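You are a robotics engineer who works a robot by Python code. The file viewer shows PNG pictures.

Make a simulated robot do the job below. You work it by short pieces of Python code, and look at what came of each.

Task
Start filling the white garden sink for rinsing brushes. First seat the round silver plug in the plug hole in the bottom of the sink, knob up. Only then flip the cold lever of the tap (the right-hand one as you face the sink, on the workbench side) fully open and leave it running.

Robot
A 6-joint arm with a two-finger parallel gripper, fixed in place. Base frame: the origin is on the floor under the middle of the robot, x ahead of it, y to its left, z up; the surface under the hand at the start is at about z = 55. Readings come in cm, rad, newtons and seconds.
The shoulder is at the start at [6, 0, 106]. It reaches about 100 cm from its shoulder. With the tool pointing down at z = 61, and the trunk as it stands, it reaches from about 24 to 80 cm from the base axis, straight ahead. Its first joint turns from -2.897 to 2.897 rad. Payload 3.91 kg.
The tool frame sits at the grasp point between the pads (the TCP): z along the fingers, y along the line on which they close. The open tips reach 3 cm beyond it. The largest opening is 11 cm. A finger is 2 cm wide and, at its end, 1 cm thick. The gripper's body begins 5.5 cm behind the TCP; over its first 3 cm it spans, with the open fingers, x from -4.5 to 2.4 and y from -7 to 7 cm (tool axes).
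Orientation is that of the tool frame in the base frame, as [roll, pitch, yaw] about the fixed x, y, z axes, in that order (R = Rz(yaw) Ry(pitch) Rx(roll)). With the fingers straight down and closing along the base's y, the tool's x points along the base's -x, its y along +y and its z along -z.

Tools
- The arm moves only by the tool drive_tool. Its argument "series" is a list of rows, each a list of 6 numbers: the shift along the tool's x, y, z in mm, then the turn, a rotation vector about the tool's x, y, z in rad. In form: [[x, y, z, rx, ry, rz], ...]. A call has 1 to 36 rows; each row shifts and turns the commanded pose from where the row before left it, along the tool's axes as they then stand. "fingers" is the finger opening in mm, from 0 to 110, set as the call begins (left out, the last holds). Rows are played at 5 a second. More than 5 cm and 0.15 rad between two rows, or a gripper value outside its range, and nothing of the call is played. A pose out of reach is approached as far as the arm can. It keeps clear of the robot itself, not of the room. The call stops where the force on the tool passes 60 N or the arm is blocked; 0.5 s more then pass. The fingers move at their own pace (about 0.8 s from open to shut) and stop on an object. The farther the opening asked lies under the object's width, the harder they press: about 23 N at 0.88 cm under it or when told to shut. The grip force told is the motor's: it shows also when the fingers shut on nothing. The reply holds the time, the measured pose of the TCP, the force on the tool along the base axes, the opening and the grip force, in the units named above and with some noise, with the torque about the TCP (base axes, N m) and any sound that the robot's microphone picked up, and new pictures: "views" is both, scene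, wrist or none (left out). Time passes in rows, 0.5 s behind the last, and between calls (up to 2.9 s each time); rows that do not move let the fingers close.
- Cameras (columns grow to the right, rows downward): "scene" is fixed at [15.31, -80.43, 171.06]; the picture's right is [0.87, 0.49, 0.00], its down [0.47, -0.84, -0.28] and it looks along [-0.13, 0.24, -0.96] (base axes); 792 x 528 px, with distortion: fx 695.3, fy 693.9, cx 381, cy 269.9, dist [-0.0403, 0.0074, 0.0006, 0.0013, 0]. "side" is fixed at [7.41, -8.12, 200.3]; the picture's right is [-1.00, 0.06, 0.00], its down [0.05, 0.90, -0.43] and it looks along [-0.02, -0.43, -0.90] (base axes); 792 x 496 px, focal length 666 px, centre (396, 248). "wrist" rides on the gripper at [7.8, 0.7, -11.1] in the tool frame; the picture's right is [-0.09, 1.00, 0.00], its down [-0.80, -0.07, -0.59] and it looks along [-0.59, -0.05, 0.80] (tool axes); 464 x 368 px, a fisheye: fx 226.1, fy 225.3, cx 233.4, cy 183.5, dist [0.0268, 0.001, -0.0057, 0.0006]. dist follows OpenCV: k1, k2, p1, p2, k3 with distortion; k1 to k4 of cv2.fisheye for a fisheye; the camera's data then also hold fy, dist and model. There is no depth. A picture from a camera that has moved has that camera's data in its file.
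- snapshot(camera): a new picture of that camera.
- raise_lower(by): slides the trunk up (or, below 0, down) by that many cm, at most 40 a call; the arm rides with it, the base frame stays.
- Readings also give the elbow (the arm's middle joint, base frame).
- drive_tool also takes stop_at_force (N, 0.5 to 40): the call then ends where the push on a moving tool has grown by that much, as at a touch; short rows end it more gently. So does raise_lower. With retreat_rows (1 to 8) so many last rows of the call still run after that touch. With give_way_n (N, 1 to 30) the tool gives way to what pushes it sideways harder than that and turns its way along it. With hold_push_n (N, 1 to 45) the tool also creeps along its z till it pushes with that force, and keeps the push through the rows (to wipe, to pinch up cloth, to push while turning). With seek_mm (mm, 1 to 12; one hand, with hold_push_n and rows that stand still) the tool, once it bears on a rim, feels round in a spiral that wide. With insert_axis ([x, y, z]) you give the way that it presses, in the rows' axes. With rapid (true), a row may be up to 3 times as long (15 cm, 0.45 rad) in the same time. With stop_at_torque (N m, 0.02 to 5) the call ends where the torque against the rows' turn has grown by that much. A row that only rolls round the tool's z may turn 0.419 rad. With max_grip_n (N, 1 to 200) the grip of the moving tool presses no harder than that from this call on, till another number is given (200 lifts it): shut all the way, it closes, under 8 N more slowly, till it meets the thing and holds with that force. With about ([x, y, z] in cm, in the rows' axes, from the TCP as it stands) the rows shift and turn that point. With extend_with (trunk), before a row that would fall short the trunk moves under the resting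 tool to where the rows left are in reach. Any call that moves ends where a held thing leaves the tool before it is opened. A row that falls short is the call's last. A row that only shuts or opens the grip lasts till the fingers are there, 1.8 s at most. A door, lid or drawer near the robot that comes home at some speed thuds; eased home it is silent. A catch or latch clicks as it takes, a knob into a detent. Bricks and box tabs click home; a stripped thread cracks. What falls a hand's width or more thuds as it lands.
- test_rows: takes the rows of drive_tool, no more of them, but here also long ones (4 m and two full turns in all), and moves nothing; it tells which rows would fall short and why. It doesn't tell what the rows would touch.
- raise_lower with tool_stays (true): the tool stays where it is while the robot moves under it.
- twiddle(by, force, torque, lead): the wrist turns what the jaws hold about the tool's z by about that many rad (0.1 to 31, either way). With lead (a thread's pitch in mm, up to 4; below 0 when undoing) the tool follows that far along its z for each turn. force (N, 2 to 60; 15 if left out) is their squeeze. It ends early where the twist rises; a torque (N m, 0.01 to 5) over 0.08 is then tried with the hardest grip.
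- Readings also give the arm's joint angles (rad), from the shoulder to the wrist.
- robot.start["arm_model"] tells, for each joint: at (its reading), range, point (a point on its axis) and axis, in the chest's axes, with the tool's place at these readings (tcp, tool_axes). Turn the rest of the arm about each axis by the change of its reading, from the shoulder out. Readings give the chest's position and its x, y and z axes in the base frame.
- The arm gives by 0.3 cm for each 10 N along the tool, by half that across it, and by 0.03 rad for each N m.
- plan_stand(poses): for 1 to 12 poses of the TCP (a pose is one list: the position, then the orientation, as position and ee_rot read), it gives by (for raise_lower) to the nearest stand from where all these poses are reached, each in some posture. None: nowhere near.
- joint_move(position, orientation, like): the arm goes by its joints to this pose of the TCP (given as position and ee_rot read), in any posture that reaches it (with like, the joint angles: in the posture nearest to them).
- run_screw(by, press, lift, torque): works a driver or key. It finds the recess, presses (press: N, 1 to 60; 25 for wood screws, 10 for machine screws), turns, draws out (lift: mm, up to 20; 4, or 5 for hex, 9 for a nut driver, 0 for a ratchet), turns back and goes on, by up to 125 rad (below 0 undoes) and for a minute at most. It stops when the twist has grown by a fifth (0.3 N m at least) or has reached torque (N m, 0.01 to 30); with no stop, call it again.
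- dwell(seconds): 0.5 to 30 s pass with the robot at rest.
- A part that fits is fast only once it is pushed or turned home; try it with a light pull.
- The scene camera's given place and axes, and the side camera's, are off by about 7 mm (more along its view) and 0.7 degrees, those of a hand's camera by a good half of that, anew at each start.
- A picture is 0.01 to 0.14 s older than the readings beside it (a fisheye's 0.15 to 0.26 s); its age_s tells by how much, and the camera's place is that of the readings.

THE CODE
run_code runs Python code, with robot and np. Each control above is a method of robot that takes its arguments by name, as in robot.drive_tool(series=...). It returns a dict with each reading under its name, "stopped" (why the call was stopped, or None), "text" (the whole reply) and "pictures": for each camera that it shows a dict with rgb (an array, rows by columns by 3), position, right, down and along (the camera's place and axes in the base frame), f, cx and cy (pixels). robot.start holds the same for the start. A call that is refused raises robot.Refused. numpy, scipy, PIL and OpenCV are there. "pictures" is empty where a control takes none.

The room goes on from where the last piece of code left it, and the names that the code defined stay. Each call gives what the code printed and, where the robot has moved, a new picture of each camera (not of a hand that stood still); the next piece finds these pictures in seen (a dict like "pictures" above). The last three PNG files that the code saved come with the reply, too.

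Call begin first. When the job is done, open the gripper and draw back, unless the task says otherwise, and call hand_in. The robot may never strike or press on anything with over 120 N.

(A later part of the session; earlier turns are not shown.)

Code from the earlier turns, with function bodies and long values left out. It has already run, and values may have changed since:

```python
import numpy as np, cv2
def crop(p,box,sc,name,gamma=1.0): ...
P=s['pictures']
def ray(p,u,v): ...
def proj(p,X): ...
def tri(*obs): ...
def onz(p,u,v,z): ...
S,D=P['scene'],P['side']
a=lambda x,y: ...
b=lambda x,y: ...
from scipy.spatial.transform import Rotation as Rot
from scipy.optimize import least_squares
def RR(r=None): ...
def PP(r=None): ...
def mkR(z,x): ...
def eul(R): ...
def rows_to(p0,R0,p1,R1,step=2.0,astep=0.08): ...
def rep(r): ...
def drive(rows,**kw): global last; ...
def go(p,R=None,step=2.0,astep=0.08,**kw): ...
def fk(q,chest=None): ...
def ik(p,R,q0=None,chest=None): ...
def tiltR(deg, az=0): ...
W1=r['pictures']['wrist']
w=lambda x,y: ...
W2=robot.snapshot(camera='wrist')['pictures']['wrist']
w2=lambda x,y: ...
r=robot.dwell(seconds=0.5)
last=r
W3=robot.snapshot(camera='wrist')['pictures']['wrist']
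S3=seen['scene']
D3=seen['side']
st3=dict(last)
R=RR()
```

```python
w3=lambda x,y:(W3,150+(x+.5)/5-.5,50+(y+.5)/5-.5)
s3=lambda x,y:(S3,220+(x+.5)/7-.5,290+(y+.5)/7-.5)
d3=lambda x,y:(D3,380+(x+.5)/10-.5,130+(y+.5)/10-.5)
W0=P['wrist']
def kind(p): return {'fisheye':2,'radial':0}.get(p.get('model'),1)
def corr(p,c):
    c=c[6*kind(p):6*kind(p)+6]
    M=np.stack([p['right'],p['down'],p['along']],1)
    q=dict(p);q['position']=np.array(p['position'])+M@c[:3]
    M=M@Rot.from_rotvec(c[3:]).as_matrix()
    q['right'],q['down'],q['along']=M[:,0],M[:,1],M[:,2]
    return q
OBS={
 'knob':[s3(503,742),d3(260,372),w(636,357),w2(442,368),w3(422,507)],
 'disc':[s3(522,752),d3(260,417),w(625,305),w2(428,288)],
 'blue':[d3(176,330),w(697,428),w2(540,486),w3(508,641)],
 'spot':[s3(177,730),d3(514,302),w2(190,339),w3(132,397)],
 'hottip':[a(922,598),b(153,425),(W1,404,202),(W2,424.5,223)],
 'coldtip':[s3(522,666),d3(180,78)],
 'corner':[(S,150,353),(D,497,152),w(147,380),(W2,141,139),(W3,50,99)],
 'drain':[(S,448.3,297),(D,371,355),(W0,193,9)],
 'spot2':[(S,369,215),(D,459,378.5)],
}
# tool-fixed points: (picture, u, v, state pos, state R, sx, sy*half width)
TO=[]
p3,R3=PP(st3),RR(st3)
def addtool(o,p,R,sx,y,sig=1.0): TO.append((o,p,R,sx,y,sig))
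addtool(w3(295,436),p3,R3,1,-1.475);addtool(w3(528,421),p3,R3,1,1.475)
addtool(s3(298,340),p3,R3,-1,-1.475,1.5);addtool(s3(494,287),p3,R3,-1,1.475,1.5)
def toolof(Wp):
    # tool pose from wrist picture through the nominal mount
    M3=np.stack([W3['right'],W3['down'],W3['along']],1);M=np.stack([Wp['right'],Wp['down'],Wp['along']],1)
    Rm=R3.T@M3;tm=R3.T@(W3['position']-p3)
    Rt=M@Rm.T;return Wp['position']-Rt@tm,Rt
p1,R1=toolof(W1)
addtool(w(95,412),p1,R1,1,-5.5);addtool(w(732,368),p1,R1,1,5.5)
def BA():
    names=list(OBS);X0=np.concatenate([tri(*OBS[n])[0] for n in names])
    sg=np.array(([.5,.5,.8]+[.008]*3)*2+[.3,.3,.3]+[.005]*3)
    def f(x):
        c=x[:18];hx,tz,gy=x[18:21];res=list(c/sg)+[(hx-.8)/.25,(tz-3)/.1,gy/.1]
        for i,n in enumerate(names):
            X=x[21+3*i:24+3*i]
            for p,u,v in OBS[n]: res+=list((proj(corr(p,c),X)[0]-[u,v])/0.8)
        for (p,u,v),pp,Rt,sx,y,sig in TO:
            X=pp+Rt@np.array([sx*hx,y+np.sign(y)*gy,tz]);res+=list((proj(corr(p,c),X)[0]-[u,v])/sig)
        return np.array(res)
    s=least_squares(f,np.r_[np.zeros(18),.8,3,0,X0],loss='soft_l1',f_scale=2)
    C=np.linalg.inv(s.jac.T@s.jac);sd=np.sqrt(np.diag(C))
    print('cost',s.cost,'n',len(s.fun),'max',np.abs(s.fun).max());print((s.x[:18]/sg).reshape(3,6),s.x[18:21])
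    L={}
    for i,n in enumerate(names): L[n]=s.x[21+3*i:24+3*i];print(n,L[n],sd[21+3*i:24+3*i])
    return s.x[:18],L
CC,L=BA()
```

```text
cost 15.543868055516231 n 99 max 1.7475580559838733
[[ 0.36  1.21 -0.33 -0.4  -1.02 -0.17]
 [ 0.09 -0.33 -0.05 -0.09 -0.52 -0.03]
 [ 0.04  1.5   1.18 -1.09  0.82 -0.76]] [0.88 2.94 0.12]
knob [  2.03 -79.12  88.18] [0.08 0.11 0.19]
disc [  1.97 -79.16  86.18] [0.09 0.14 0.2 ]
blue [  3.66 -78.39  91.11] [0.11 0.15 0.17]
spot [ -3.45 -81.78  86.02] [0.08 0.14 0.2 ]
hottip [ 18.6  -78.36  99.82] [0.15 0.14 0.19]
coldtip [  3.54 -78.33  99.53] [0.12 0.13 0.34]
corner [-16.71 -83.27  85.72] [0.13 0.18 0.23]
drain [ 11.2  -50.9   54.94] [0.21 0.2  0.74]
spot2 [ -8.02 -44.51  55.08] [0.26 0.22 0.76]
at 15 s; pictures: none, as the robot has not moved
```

```python
def boxpts(x0,x1,y0,y1,z0,z1,d=0.3):
    g=np.meshgrid(*[np.linspace(a_,b_,max(2,int((b_-a_)/d)+1)) for a_,b_ in((x0,x1),(y0,y1),(z0,z1))])
    return np.stack([x.ravel() for x in g],1)
def grip_pts(wd):
    h=wd/2;F=[]
    for s_ in(1,-1):
        for b_ in((-1,1,h,h+1,1.3,3),(-1.2,1.2,h,h+1.7,-2,1.3),(-1.4,1.4,h,h+2.3,-5.5,-2)):
            q=boxpts(*b_);q[:,1]*=s_;F.append(q)
    return np.vstack(F),np.vstack([boxpts(-4.5,2.4,-7,7,-8.5,-5.5,.6),boxpts(-4.5,4,-7,7,-13,-8.5,.8),boxpts(4,10,-2,3,-14,-9,.8),boxpts(-4.5,4.5,-4.5,4.5,-25,-13,1)])
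CAP={'hub':([4.0,-78.4,91.1],[18,-78.4,91.1],1.2),'lever':([4.6,-78.4,92],[3.5,-78.35,99.5],.65),'body':([11.1,-78.4,86],[11.1,-78.4,96],2.2),'riser':([11.1,-78.4,96],[11.1,-78.4,116],1.3),'top':([11.1,-78.4,117],[11.1,-59,117],1.5),'nose':([11.1,-59,117],[11.1,-59,105],1.5)}
def segd(X,a_,b_):
    a_=np.array(a_,float);b_=np.array(b_,float);t=np.clip((X-a_)@(b_-a_)/((b_-a_)@(b_-a_)),0,1)
    return np.linalg.norm(X-a_-t[:,None]*(b_-a_),axis=1)
def clear(p,R,wd):
    F,B=grip_pts(wd);F=F@R.T+p;B=B@R.T+p;o={}
    for k,(a_,b_,r_) in CAP.items(): o[k]=(round(segd(F,a_,b_).min()-r_,1),round(segd(B,a_,b_).min()-r_,1))
    o['ymin']=round(min(F[:,1].min(),B[:,1].min()),1);o['zmin']=(round(F[:,2].min(),1),round(B[:,2].min(),1))
    return {k:tuple(map(float,v)) if isinstance(v,tuple) else float(v) for k,v in o.items()}
K=L['knob']
for t in(25,30,35):
  for az in(45,60,75):
    R=tiltR(t,az);p=K-2.2*R[:,2]
    print(t,az,clear(p,R,3.0),ik(p,R)[0][3],ik(p,R)[1])
print(tri((corr(S,CC),306.5,454),(corr(S,CC),306.5,454.1))[0] if 0 else '')
# wall: plank gap seen in wrist views and side
cW1,cW3,cD=corr(W1,CC),corr(W3,CC),corr(D,CC)
for y in(-84,-85,-86,-87,-88):
    out=[]
    for p_,u,v in((cW1,224,170),(corr(W2,CC),211.5,190),(cW3,119,180),(cD,453,150)):
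        o,d=ray(p_,u,v);out.append((o+d*(y-o[1])/d[1])[0])
    print(y,np.array(out))
```

```text
25 45 {'hub': (-0.4, 4.2), 'lever': (1.0, -0.4), 'body': (4.2, 3.0), 'riser': (6.6, 3.8), 'top': (21.1, 9.8), 'nose': (18.5, 12.5), 'ymin': -84.7, 'zmin': (87.0, 94.1)} 0.546 0.0
25 60 {'hub': (0.1, 4.4), 'lever': (1.5, -0.3), 'body': (4.6, 4.6), 'riser': (7.5, 5.4), 'top': (21.5, 11.6), 'nose': (18.9, 13.5), 'ymin': -85.6, 'zmin': (87.0, 94.1)} 0.398 0.0
25 75 {'hub': (0.4, 4.6), 'lever': (1.9, 0.1), 'body': (5.2, 5.6), 'riser': (8.4, 6.5), 'top': (22.0, 13.2), 'nose': (19.5, 14.4), 'ymin': -86.1, 'zmin': (87.0, 94.1)} 0.196 0.0
30 45 {'hub': (-0.2, 4.4), 'lever': (1.2, 0.1), 'body': (4.2, 3.8), 'riser': (6.9, 4.6), 'top': (21.5, 11.4), 'nose': (18.5, 12.5), 'ymin': -84.1, 'zmin': (87.0, 92.9)} 0.598 0.0
30 60 {'hub': (0.2, 4.6), 'lever': (1.7, 0.5), 'body': (4.6, 5.3), 'riser': (7.9, 6.1), 'top': (21.9, 13.5), 'nose': (19.0, 13.6), 'ymin': -85.2, 'zmin': (87.0, 92.9)} 0.433 0.0
30 75 {'hub': (0.6, 4.8), 'lever': (2.1, 0.9), 'body': (5.1, 6.4), 'riser': (8.8, 7.2), 'top': (22.4, 15.1), 'nose': (19.7, 14.9), 'ymin': -85.9, 'zmin': (87.0, 92.9)} 0.207 0.0
35 45 {'hub': (0.0, 4.6), 'lever': (1.4, 0.9), 'body': (4.2, 4.5), 'riser': (7.3, 5.3), 'top': (21.9, 13.1), 'nose': (18.5, 12.5), 'ymin': -83.6, 'zmin': (87.0, 91.6)} 0.639 0.0
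35 60 {'hub': (0.4, 4.9), 'lever': (1.9, 1.3), 'body': (4.6, 6.1), 'riser': (8.3, 6.9), 'top': (22.4, 15.2), 'nose': (19.1, 13.8), 'ymin': -84.8, 'zmin': (87.0, 91.6)} 0.461 0.0
35 75 {'hub': (0.7, 5.1), 'lever': (2.2, 1.6), 'body': (5.1, 7.2), 'riser': (9.0, 8.0), 'top': (22.9, 16.8), 'nose': (20.0, 15.3), 'ymin': -85.7, 'zmin': (87.0, 91.6)} 0.212 0.0

-84 [-7.62 -7.31 -8.2  -8.03]
-85 [-7.71 -7.45 -7.99 -8.23]
-86 [-7.8  -7.59 -7.78 -8.43]
-87 [-7.89 -7.73 -7.58 -8.64]
-88 [-7.98 -7.88 -7.37 -8.84]
at 15 s; pictures: none, as the robot has not moved
```

```python
for t,az in((42,50),(42,55),(45,55),(42,60)):
    R=tiltR(t,az);p=K-2.2*R[:,2]
    print(t,az,clear(p,R,3.0),ik(p,R)[:2])
Rg=tiltR(42,55);pg=K-2.2*Rg[:,2]
def look(box=(170,80,300,200),sc=8,g=0.65,name='a.png',wait=0.5):
    global last
    last=robot.dwell(seconds=wait)
    Wp=robot.snapshot(camera='wrist')['pictures']['wrist']
    crop(Wp,box,sc,name,g);print('at',last['position'],last['ee_rot'],last['contact_force'],last['width'])
    return Wp
r=go(pg-3.5*Rg[:,2],Rg,step=1.0,astep=0.04,stop_at_force=6)
W4=look()
S4=robot.snapshot(camera='scene')['pictures']['scene'];st4=dict(last)
crop(S4,(220,320,350,440),7,'b.png',0.55)
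print('pred knob',(proj(corr(W4,CC),K)[0]-[170,80]+.5)*8, 'in tool',RR().T@(K-PP()))
```

```text
42 50 {'hub': (0.3, 5.0), 'lever': (1.8, 2.1), 'body': (4.3, 6.1), 'riser': (8.1, 7.0), 'top': (22.7, 16.0), 'nose': (18.8, 13.0), 'ymin': -83.3, 'zmin': (86.9, 89.8)} (array([ 1.72,  1.24,  0.  ,  0.63,  0.75,  0.99, -1.36]), 0.0)
42 55 {'hub': (0.5, 5.1), 'lever': (2.0, 2.2), 'body': (4.4, 6.7), 'riser': (8.3, 7.5), 'top': (22.9, 16.5), 'nose': (19.1, 13.6), 'ymin': -83.8, 'zmin': (86.9, 89.8)} (array([ 1.73,  1.27,  0.  ,  0.56,  0.75,  1.08, -1.41]), 0.0)
45 55 {'hub': (0.5, 5.3), 'lever': (2.1, 2.7), 'body': (4.4, 7.1), 'riser': (8.4, 8.0), 'top': (23.2, 17.2), 'nose': (19.2, 13.9), 'ymin': -83.6, 'zmin': (86.9, 89.0)} (array([ 1.75,  1.27,  0.  ,  0.57,  0.82,  1.07, -1.46]), 0.0)
42 60 {'hub': (0.6, 5.2), 'lever': (2.1, 2.4), 'body': (4.6, 7.1), 'riser': (8.5, 8.0), 'top': (23.1, 17.0), 'nose': (19.4, 14.3), 'ymin': -84.3, 'zmin': (86.9, 89.8)} (array([ 1.74,  1.3 ,  0.  ,  0.49,  0.75,  1.17, -1.46]), 0.0)
{'t': 17.4, 'stopped': None, 'position': [-1.38, -76.83, 92.25], 'ee_rot': [3.139, 0.728, 2.524], 'contact_force': [1.5, -0.4, 0.0], 'torque': [-0.04, -0.03, 0.04], 'width': 2.95, 'gripper_force': 0.0, 'joint angles': [1.766, 1.211, 0.0, 0.611, 0.749, 1.107, -1.428], 'elbow': [-1.58, -37.68, 125.9]}
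   joints allow a turn about the tool's z of [4.363, -1.571]
at [-1.4, -76.81, 92.26] [3.139, 0.73, 2.524] [-0.5, 0.6, 0.4] 2.95
pred knob [512.6  443.51] in tool [-0.36  0.09  5.8 ]
at 18 s; pictures: scene, wrist, side, a.png, b.png
```

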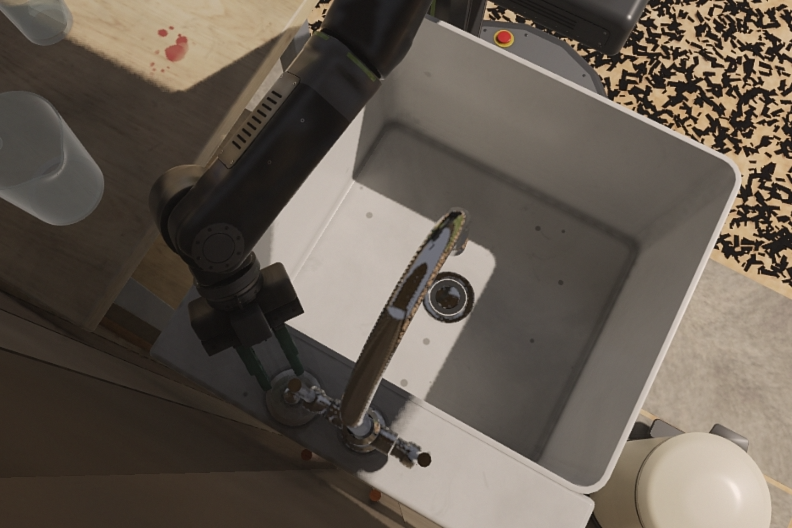

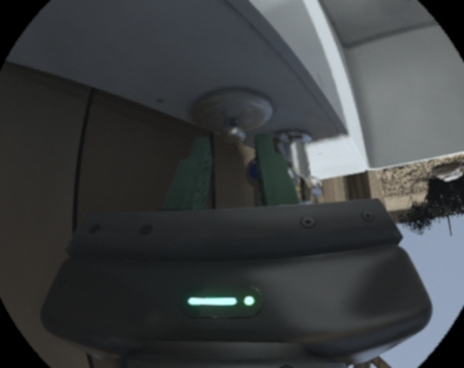

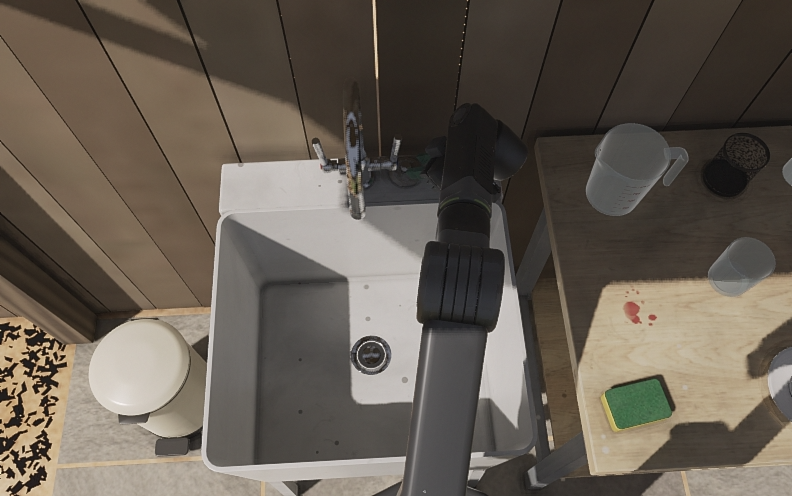

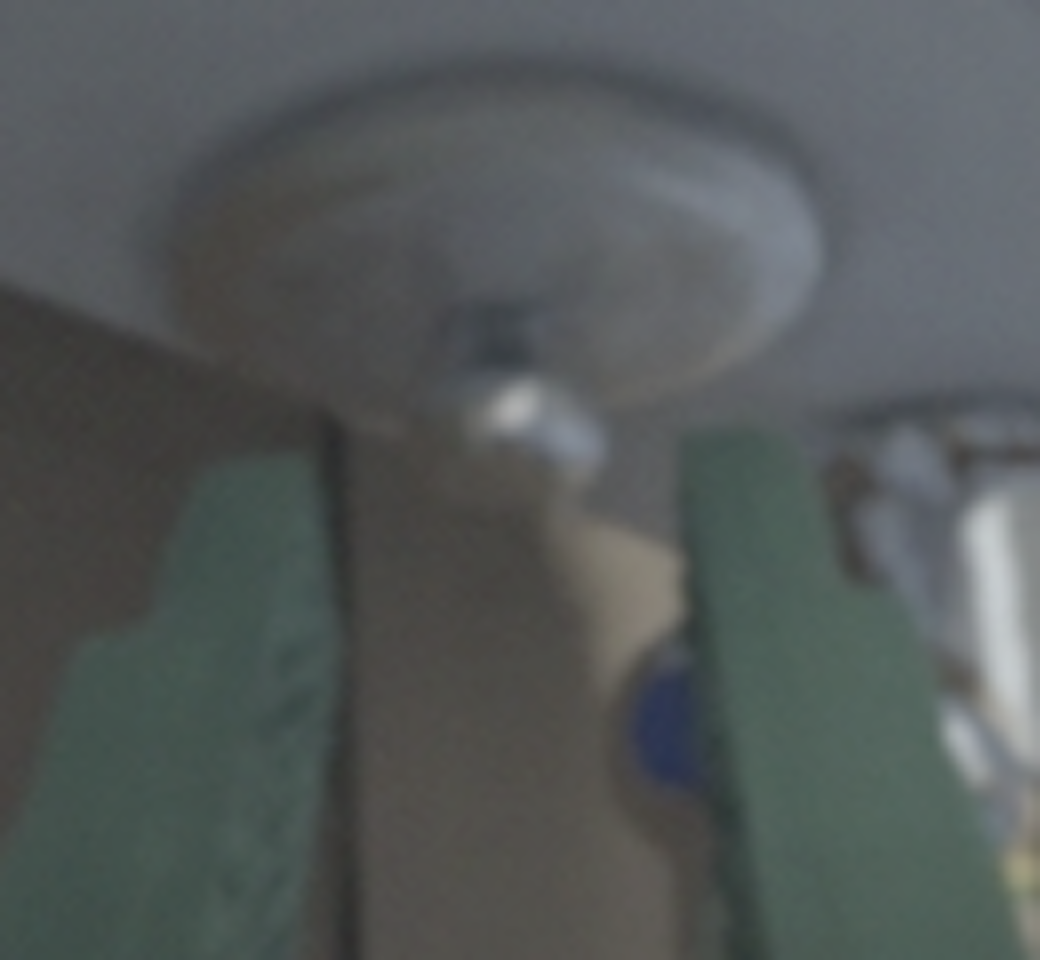

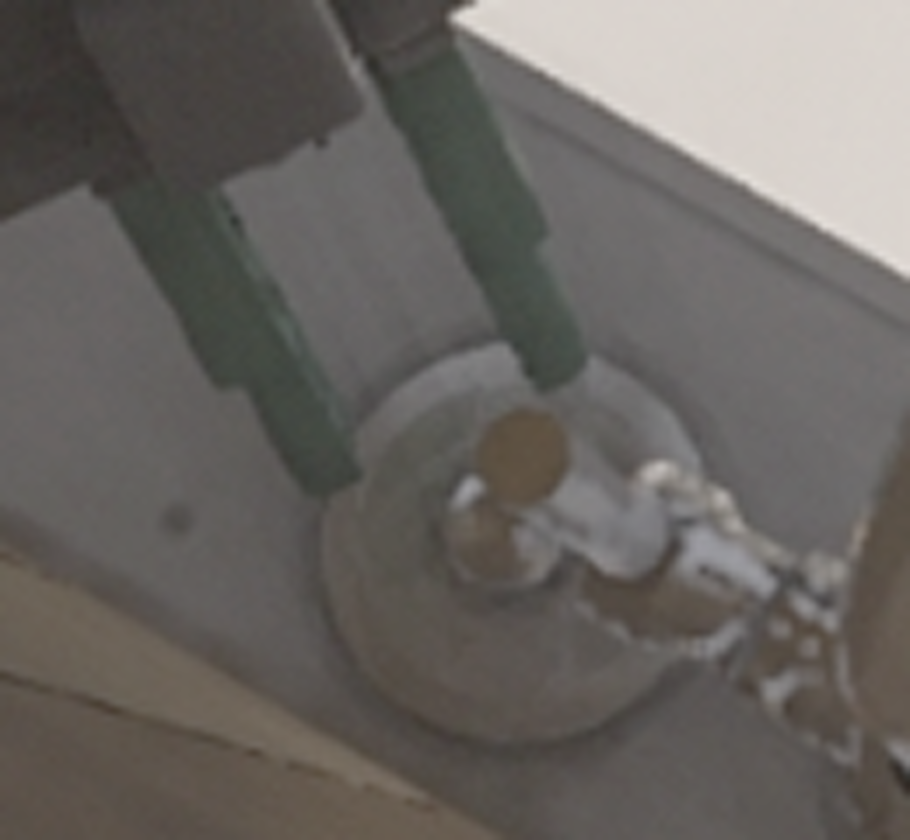

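```python
r=drive([[-3,0.5,5,0,0,0]]+[[0,0,5,0,0,0]]*6,stop_at_force=5)
W5=look()
S5=robot.snapshot(camera='scene')['pictures']['scene'];st5=dict(last)
crop(S5,(220,320,350,440),7,'b.png',0.55)
print('pred knob',(proj(corr(W5,CC),K)[0]-[170,80]+.5)*8, 'in tool',RR().T@(K-PP()))
```

```text
{'t': 19.7, 'stopped': None, 'position': [0.82, -78.38, 89.7], 'ee_rot': [3.139, 0.728, 2.524], 'contact_force': [-0.4, -0.1, -0.4], 'torque': [0.01, 0.03, -0.05], 'width': 2.95, 'gripper_force': 0.0, 'joint angles': [1.733, 1.267, 0.0, 0.56, 0.747, 1.08, -1.405], 'elbow': [-0.52, -39.1, 123.55]}
   joints allow a turn about the tool's z of [4.363, -1.571]
at [0.81, -78.36, 89.72] [3.139, 0.73, 2.524] [-1.0, 0.7, 0.7] 2.95
pred knob [509.63 566.77] in tool [-0.04  0.08  2.1 ]
at 20 s; pictures: scene, wrist, side, a.png, b.png
```

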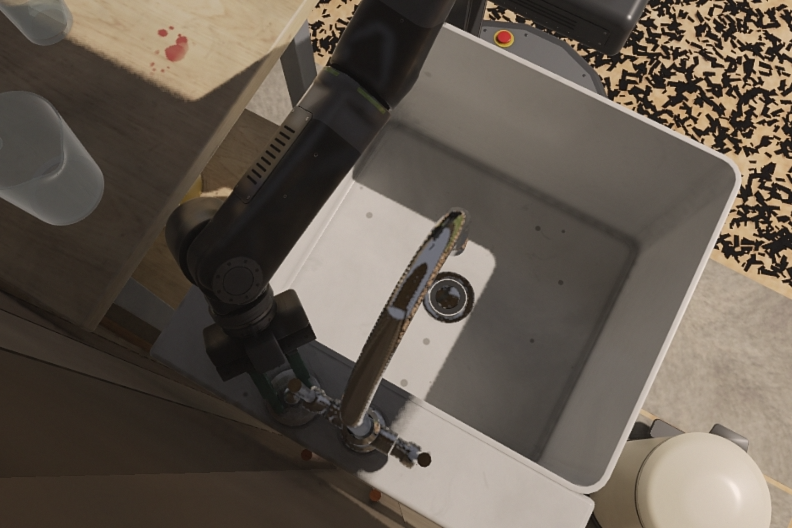

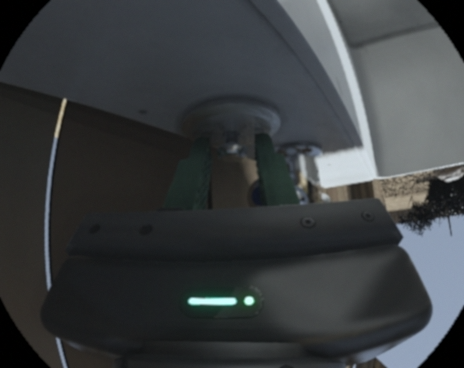

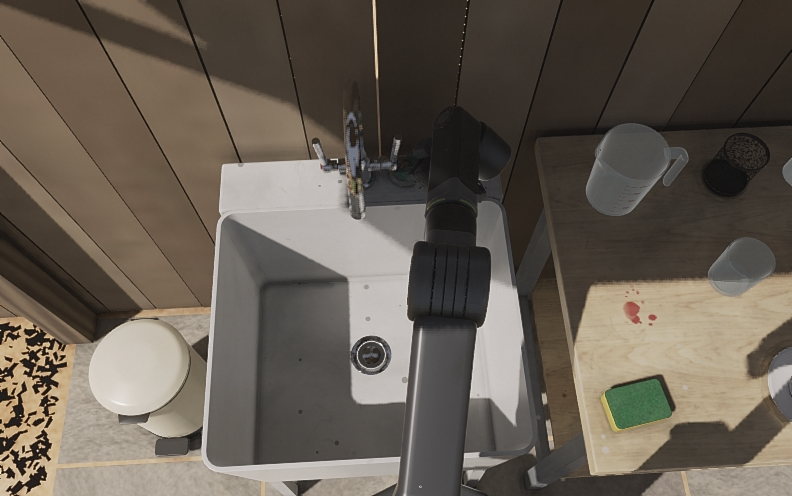

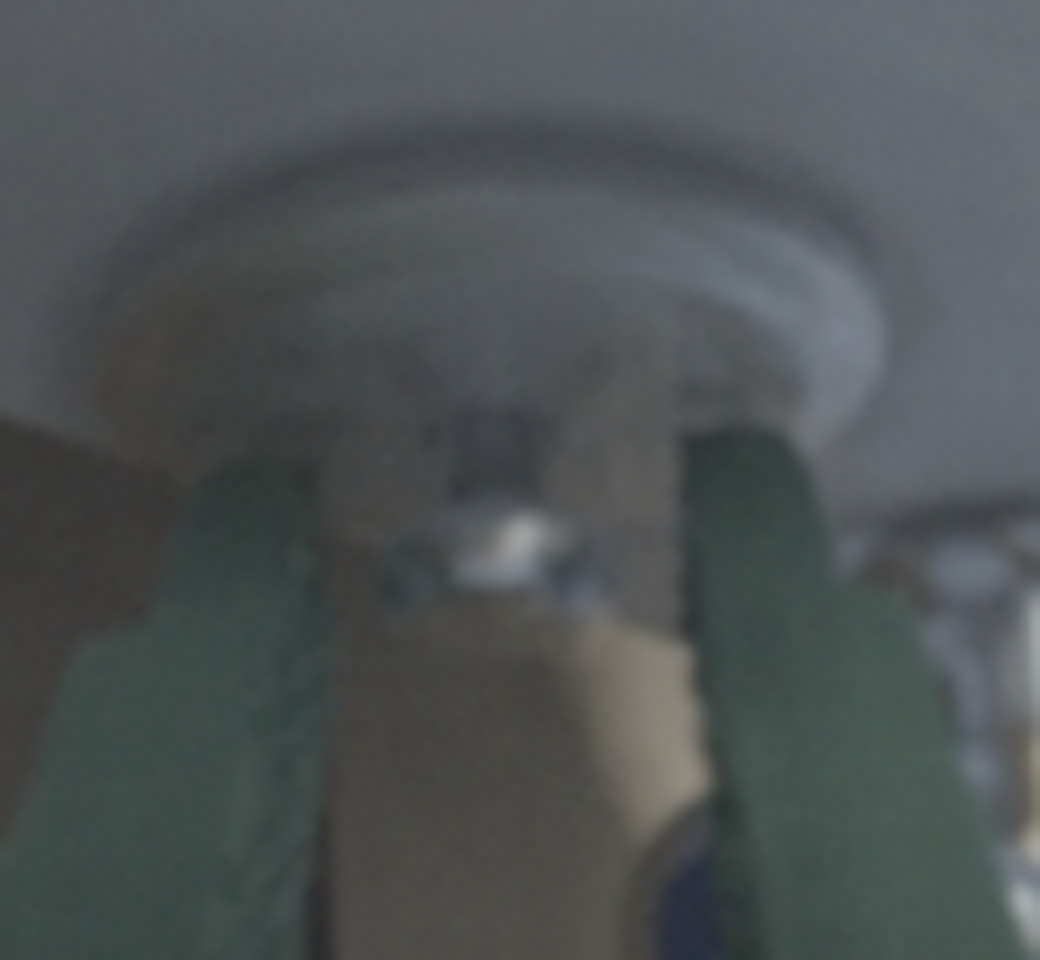

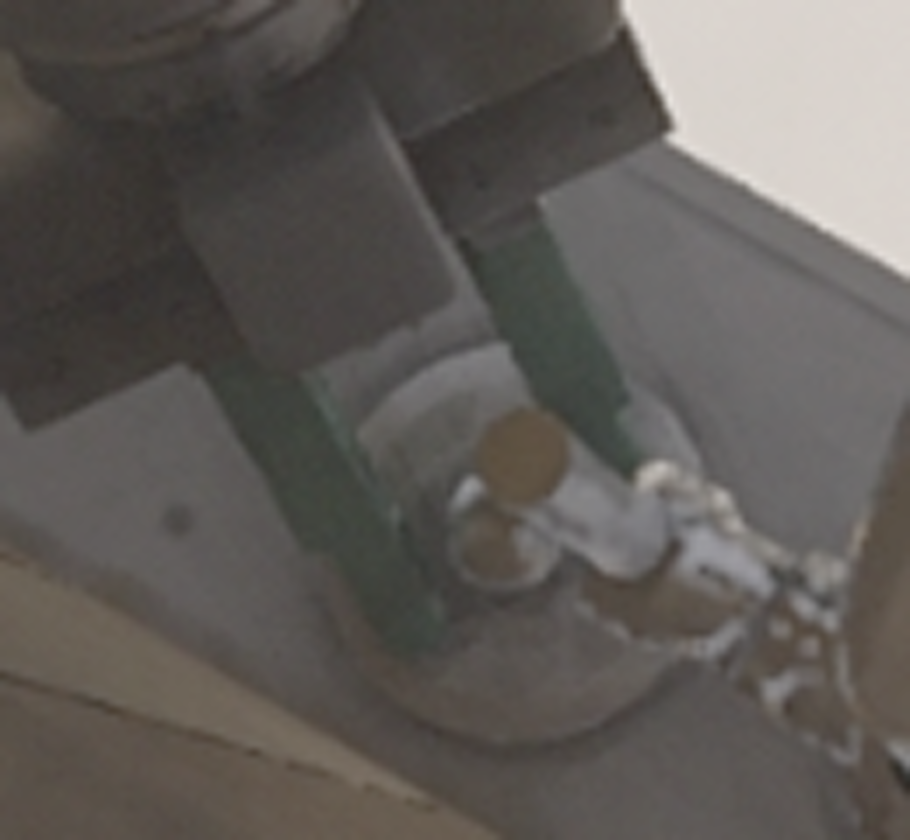

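```python
r=drive([[0,0,0,0,0,0]]*4,fingers=0)
W6=look(name='b.png')
r=go(PP()+[0,0,0.5],step=0.25,stop_at_force=6)
W7=look()
```

```text
{'t': 21.6, 'stopped': None, 'position': [0.8, -78.42, 89.74], 'ee_rot': [3.138, 0.729, 2.525], 'contact_force': [0.4, -0.4, 0.6], 'torque': [-0.06, 0.0, -0.01], 'width': 1.9, 'gripper_force': 23.3, 'joint angles': [1.733, 1.269, 0.0, 0.557, 0.747, 1.082, -1.403], 'elbow': [-0.6, -39.05, 123.74]}
   mean force [-0.05, 0.15, -0.1]
   joints allow a turn about the tool's z of [4.363, -1.571]
at [0.8, -78.42, 89.74] [3.138, 0.729, 2.525] [-0.1, -0.8, -0.1] 1.9
{'t': 22.9, 'stopped': None, 'position': [0.75, -78.42, 90.36], 'ee_rot': [3.137, 0.729, 2.525], 'contact_force': [0.2, 0.9, -0.4], 'torque': [0.0, 0.0, 0.03], 'width': 1.9, 'gripper_force': 23.3, 'joint angles': [1.733, 1.26, 0.0, 0.559, 0.745, 1.086, -1.398], 'elbow': [-0.4, -38.81, 124.1]}
   joints allow a turn about the tool's z of [4.363, -1.571]
at [0.75, -78.43, 90.35] [3.137, 0.729, 2.525] [0.3, -0.2, -0.1] 1.9
at 23 s; pictures: scene, wrist, side, b.png, a.png
```

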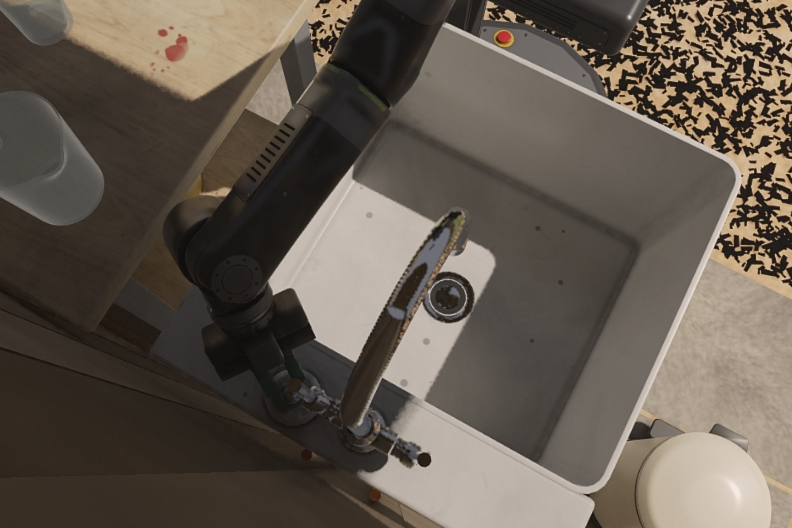

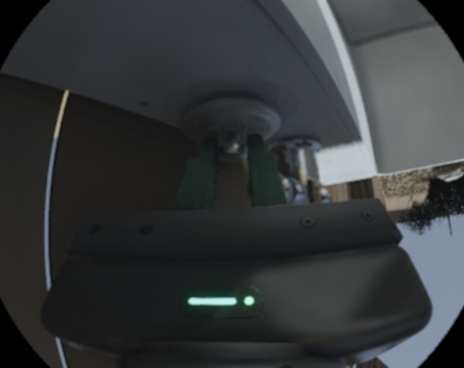

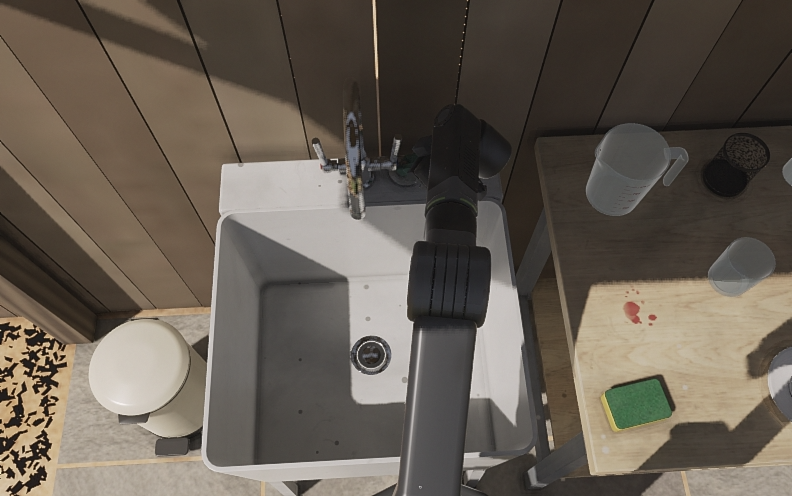

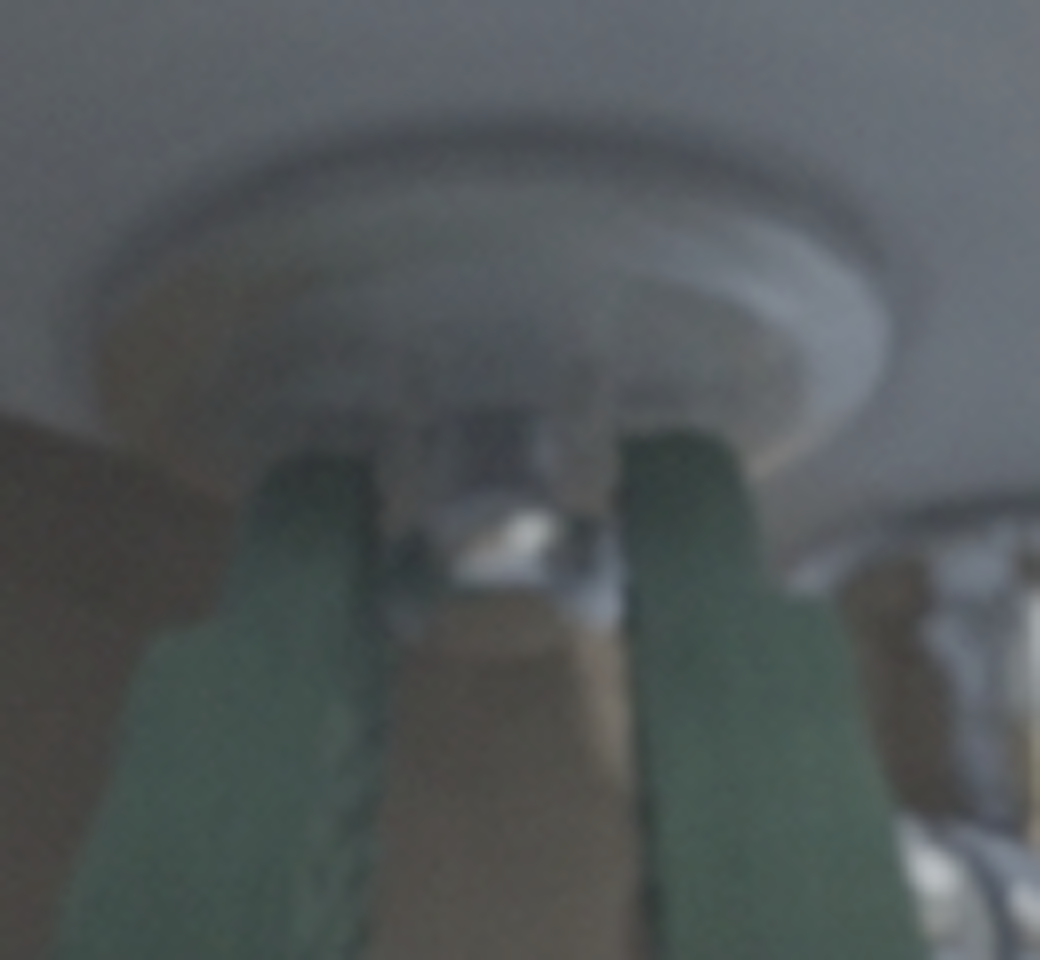

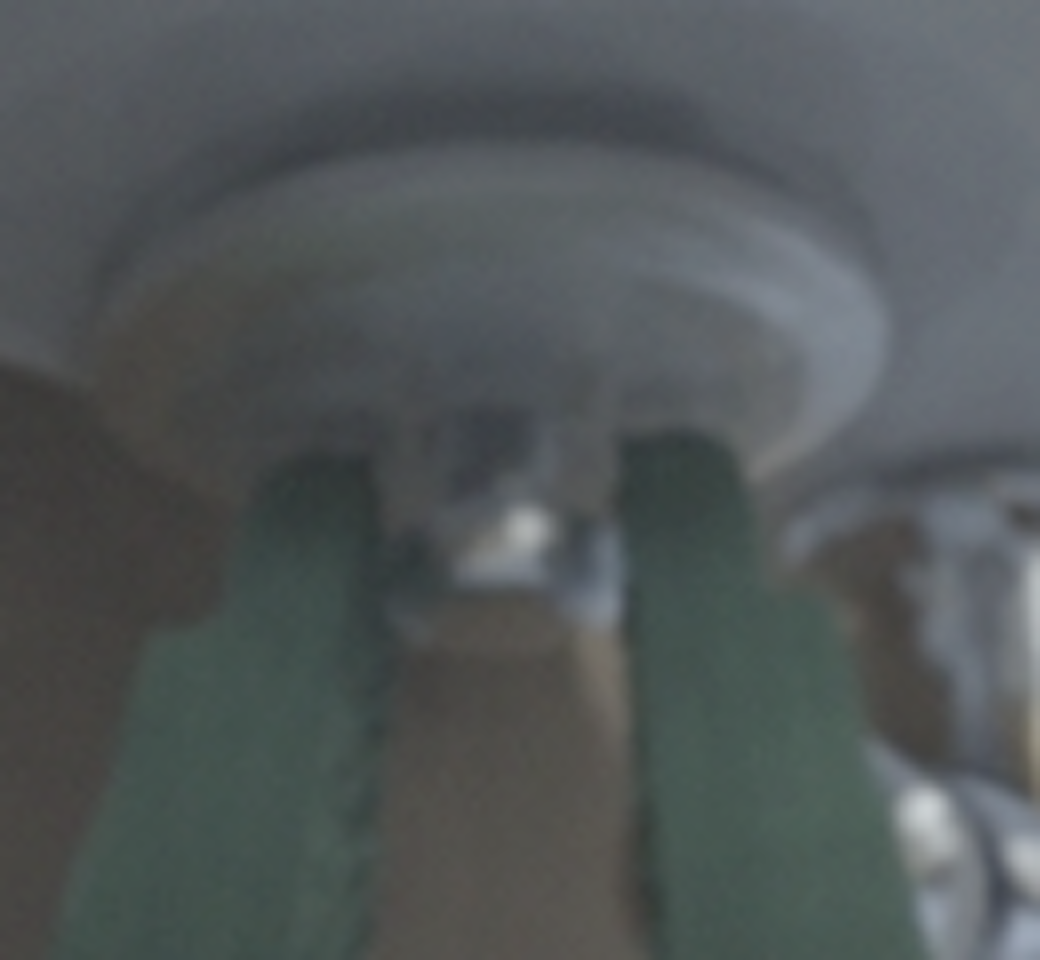

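```python
Rg=RR(st5)
r=go(PP()+np.array([-5.0,3.0,0.2]),Rg,step=0.5,stop_at_force=6)
if not r['stopped']:
    r=go([-4,-66,93],Rg,step=1.2)
q=last['joint angles']
for p in([-1,-58,92],[5,-53,85],[10,-50.2,75],[10,-50.2,65],[10,-50.2,58.5]):
    q,e,pts=ik(np.array(p),Rg,q);print(p,q,e,'elbow',pts[3],'wrist',pts[5],clear(np.array(p),Rg,1.9)['nose'])
W8=look()
S8=robot.snapshot(camera='scene')['pictures']['scene'];st8=dict(last)
crop(S8,(240,250,360,370),7,'b.png',0.7)
```

```text
{'t': 26.2, 'stopped': None, 'position': [-4.43, -75.25, 90.64], 'ee_rot': [3.137, 0.729, 2.525], 'contact_force': [-0.4, 0.1, -1.1], 'torque': [0.0, 0.01, -0.01], 'width': 1.9, 'gripper_force': 23.4, 'joint angles': [1.813, 1.216, 0.0, 0.646, 0.768, 1.11, -1.494], 'elbow': [-2.87, -37.3, 125.41]}
   joints allow a turn about the tool's z of [4.363, -1.396]
{'t': 28.2, 'stopped': None, 'position': [-3.9, -65.99, 92.95], 'ee_rot': [3.136, 0.73, 2.521], 'contact_force': [-0.4, 0.5, -0.6], 'torque': [0.01, -0.02, 0.02], 'width': 1.9, 'gripper_force': 23.1, 'joint angles': [1.848, 1.005, 0.0, 1.026, 0.836, 1.012, -1.658], 'elbow': [-3.18, -32.18, 133.35]}
   joints allow a turn about the tool's z of [4.538, -1.222]
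[-1, -58, 92] [ 1.84  0.89  0.    1.32  0.93  0.9  -1.82] 0.0 elbow [ -2.3 -29.3 137. ] wrist [-12.2 -50.1 107.3] (13.8, 10.8)
[5, -53, 85] [ 1.78  0.95  0.    1.5   1.16  0.73 -2.08] 0.0 elbow [ -0.7 -31.6 135.1] wrist [ -6.2 -45.1 100.3] (17.1, 13.6)
[10, -50.2, 75] [ 1.72  1.16  0.    1.53  1.48  0.64 -2.43] 0.0 elbow [  0.2 -37.2 127.7] wrist [ -1.2 -42.3  90.3] (25.1, 18.6)
[10, -50.2, 65] [ 1.74  1.41  0.    1.4   1.6   0.65 -2.62] 0.0 elbow [ -1.2 -41.1 118.1] wrist [ -1.2 -42.3  80.3] (34.7, 25.2)
[10, -50.2, 58.5] [ 1.75  1.56  0.    1.28  1.65  0.65 -2.67] 0.0 elbow [ -1.7 -42.4 111.6] wrist [ -1.2 -42.3  73.8] (41.0, 30.1)
at [-3.93, -65.98, 92.99] [3.135, 0.728, 2.523] [0.4, 0.0, 0.6] 1.9
at 29 s; pictures: scene, wrist, side, a.png, b.png
```

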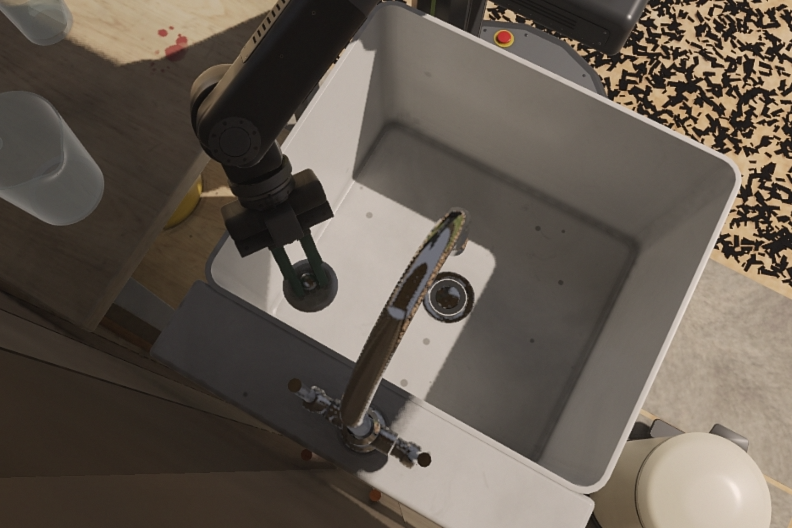

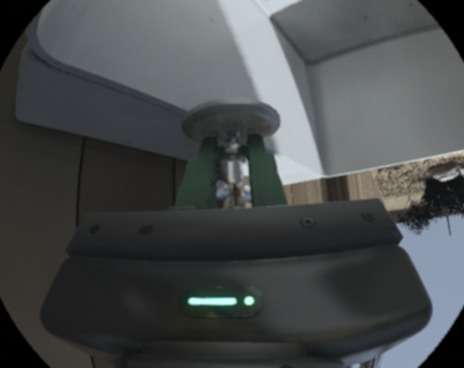

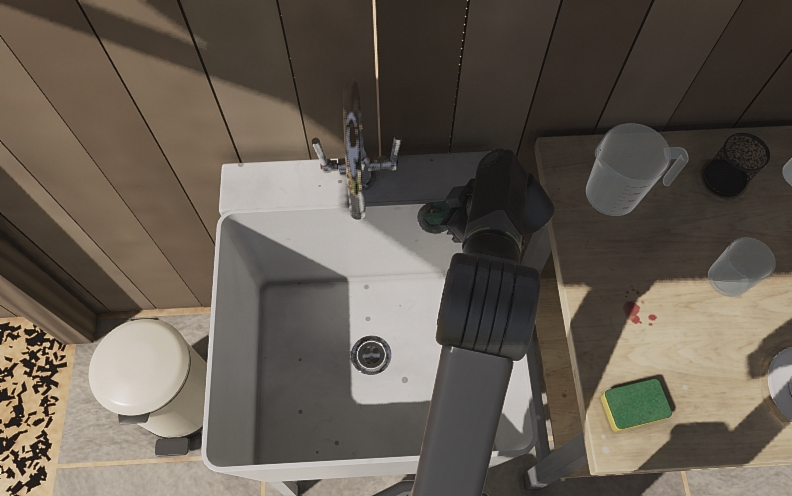

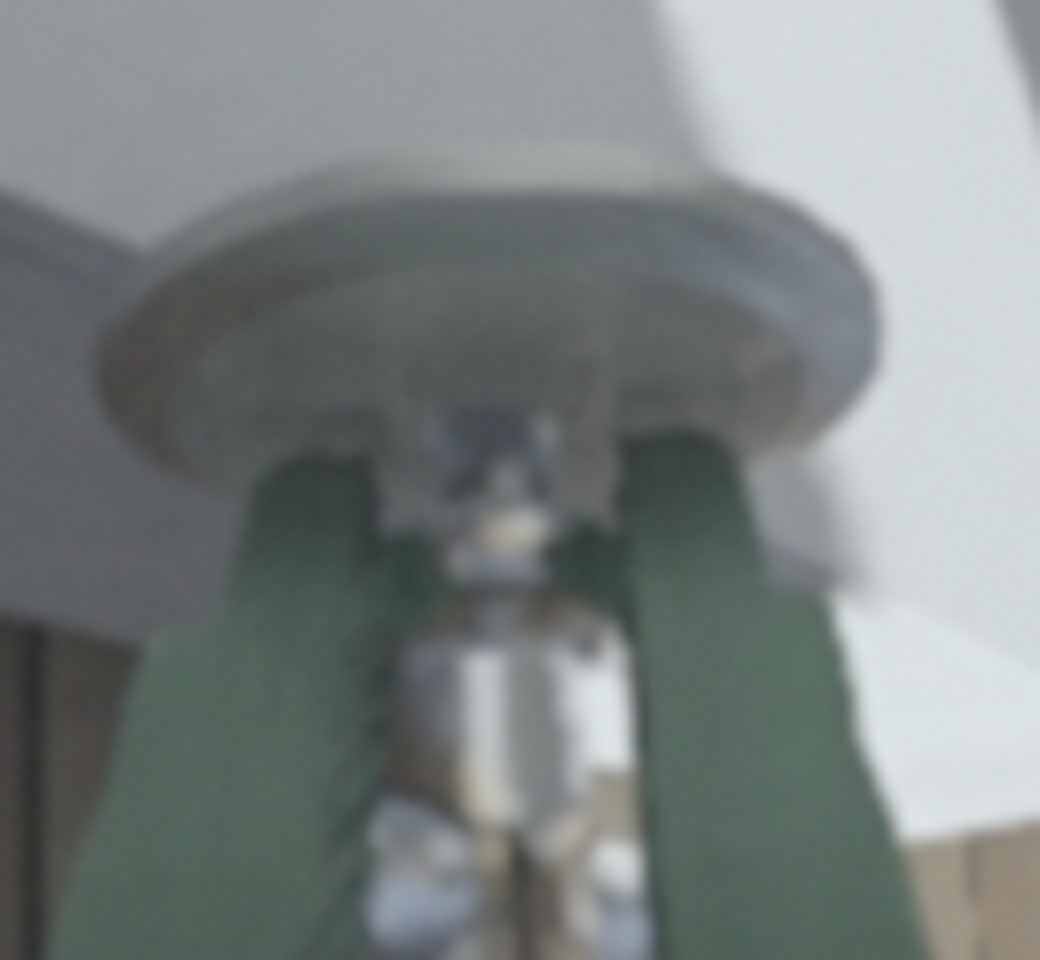

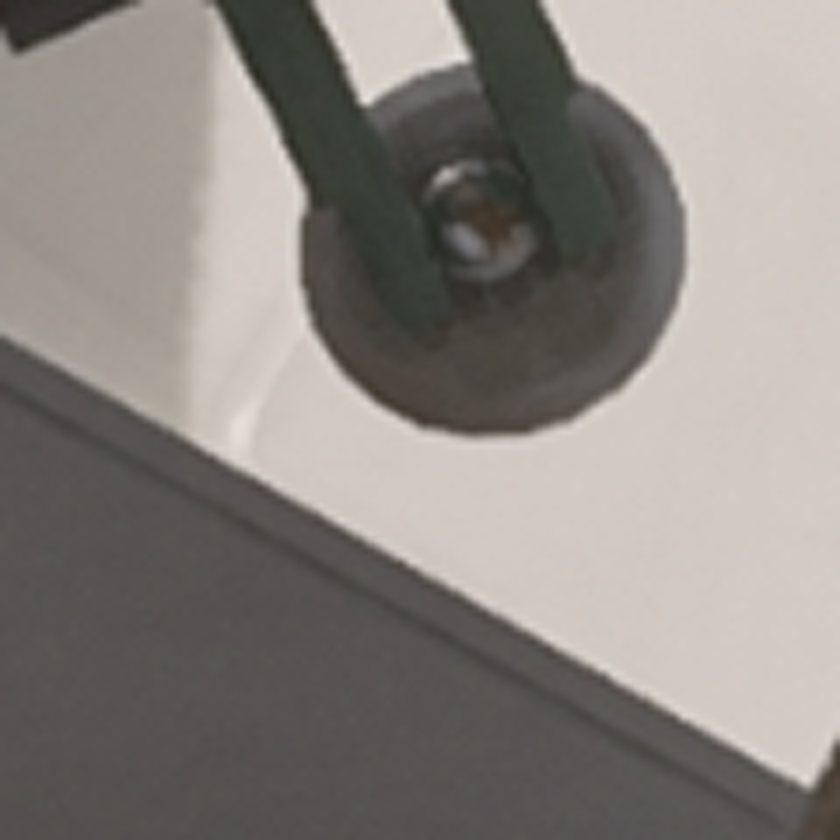

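```python
Sd0=S8;Dd0=seen['side']
for p in([-1,-58,92],[5,-53,85],[9,-50.2,75]):
    r=go(p,Rg,step=1.5)
    if r['stopped']: break
W9=look(box=(130,0,330,200),sc=5)
S9=robot.snapshot(camera='scene')['pictures']['scene'];st9=dict(last)
```

```text
{'t': 30.3, 'stopped': None, 'position': [-1.08, -58.31, 91.9], 'ee_rot': [-3.139, 0.737, 2.528], 'contact_force': [0.6, 0.7, -1.3], 'torque': [0.03, 0.01, 0.0], 'width': 1.9, 'gripper_force': 22.8, 'joint angles': [1.847, 0.892, 0.0, 1.318, 0.942, 0.899, -1.834], 'elbow': [-2.64, -29.12, 136.97]}
   joints allow a turn about the tool's z of [4.712, -1.047]
{'t': 32.3, 'stopped': None, 'position': [5.22, -52.77, 84.91], 'ee_rot': [3.136, 0.732, 2.524], 'contact_force': [-0.9, -1.2, -1.7], 'torque': [0.02, 0.02, -0.01], 'width': 1.9, 'gripper_force': 22.6, 'joint angles': [1.773, 0.946, 0.0, 1.511, 1.162, 0.728, -2.084], 'elbow': [-0.43, -31.59, 135.52]}
   joints allow a turn about the tool's z of [5.061, -0.873]
{'t': 34.2, 'stopped': None, 'position': [9.08, -50.27, 75.16], 'ee_rot': [-3.137, 0.723, 2.521], 'contact_force': [-0.7, -0.7, -0.9], 'torque': [-0.04, 0.05, 0.0], 'width': 1.9, 'gripper_force': 23.5, 'joint angles': [1.74, 1.154, 0.0, 1.531, 1.461, 0.641, -2.426], 'elbow': [-0.4, -36.68, 127.8]}
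   joints allow a turn about the tool's z of [5.411, -0.524]
at [9.06, -50.27, 75.19] [-3.137, 0.723, 2.521] [0.3, -0.6, 0.0] 1.9
at 35 s; pictures: scene, wrist, side, a.png
```

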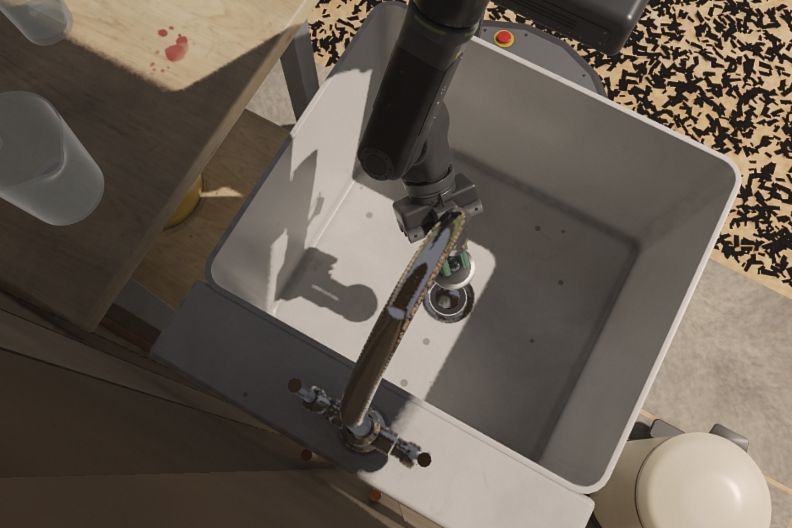

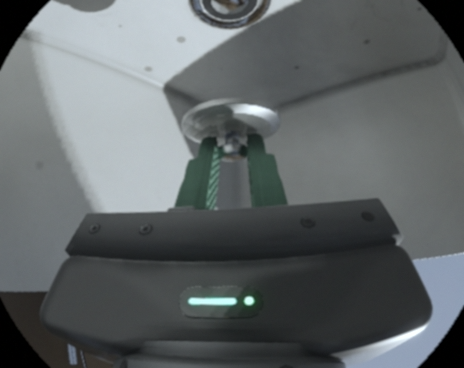

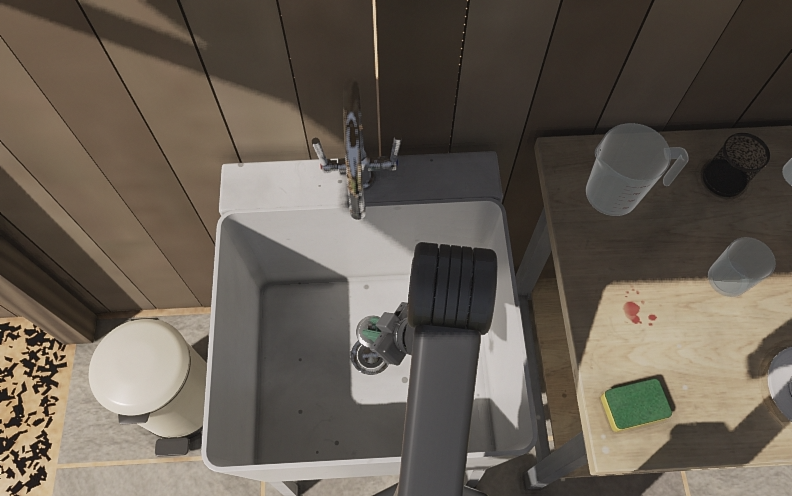

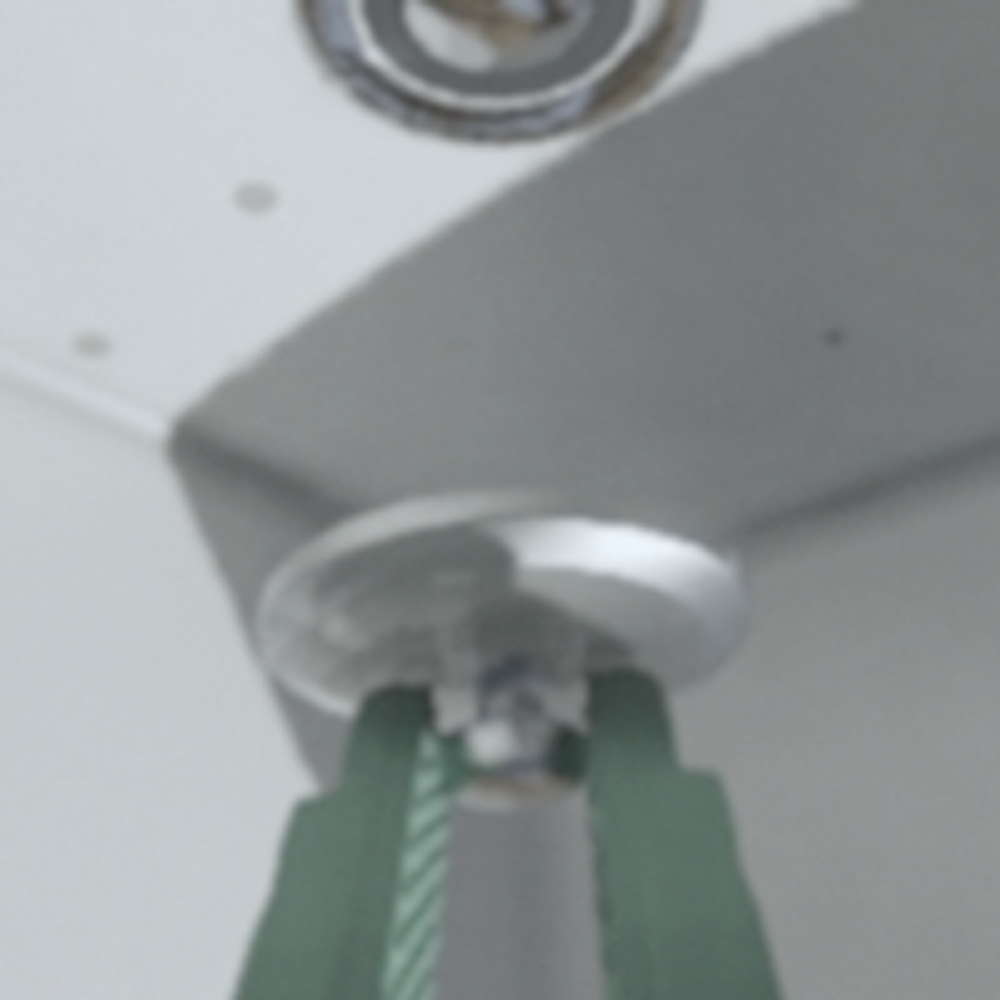

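```python
r=go([9.9,-50.2,68],Rg,step=1.2,stop_at_force=8)
W10=look(box=(130,0,330,200),sc=5,g=0.9,name='c.png');st10=dict(last)
r=go([9.9,-50.2,63],Rg,step=1.0,stop_at_force=8)
W11=look(box=(130,0,330,200),sc=5,g=0.9);st11=dict(last)
S11=robot.snapshot(camera='scene')['pictures']['scene']
crop(S11,(400,240,500,340),8,'b.png',0.8)
```

```text
{'t': 38.1, 'stopped': None, 'position': [9.77, -50.22, 67.95], 'ee_rot': [3.134, 0.731, 2.523], 'contact_force': [-0.6, -0.6, 0.4], 'torque': [0.02, -0.01, 0.01], 'width': 1.9, 'gripper_force': 22.4, 'joint angles': [1.744, 1.332, 0.0, 1.442, 1.567, 0.649, -2.569], 'elbow': [-0.9, -40.18, 120.82]}
   joints allow a turn about the tool's z of [5.585, -0.349]
at [9.81, -50.25, 67.99] [3.134, 0.731, 2.523] [0.1, 0.0, -0.2] 1.9
{'t': 41.1, 'stopped': None, 'position': [9.9, -50.16, 62.77], 'ee_rot': [3.137, 0.731, 2.522], 'contact_force': [-1.0, 1.1, 0.2], 'torque': [0.0, 0.0, 0.01], 'width': 1.9, 'gripper_force': 22.6, 'joint angles': [1.747, 1.452, 0.0, 1.363, 1.618, 0.653, -2.639], 'elbow': [-1.42, -41.21, 115.92]}
   joints allow a turn about the tool's z of [5.585, -0.349]
at [9.93, -50.15, 62.79] [3.135, 0.731, 2.523] [0.1, -0.6, 0.8] 1.9
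at 42 s; pictures: scene, wrist, side, c.png, a.png, b.png
```

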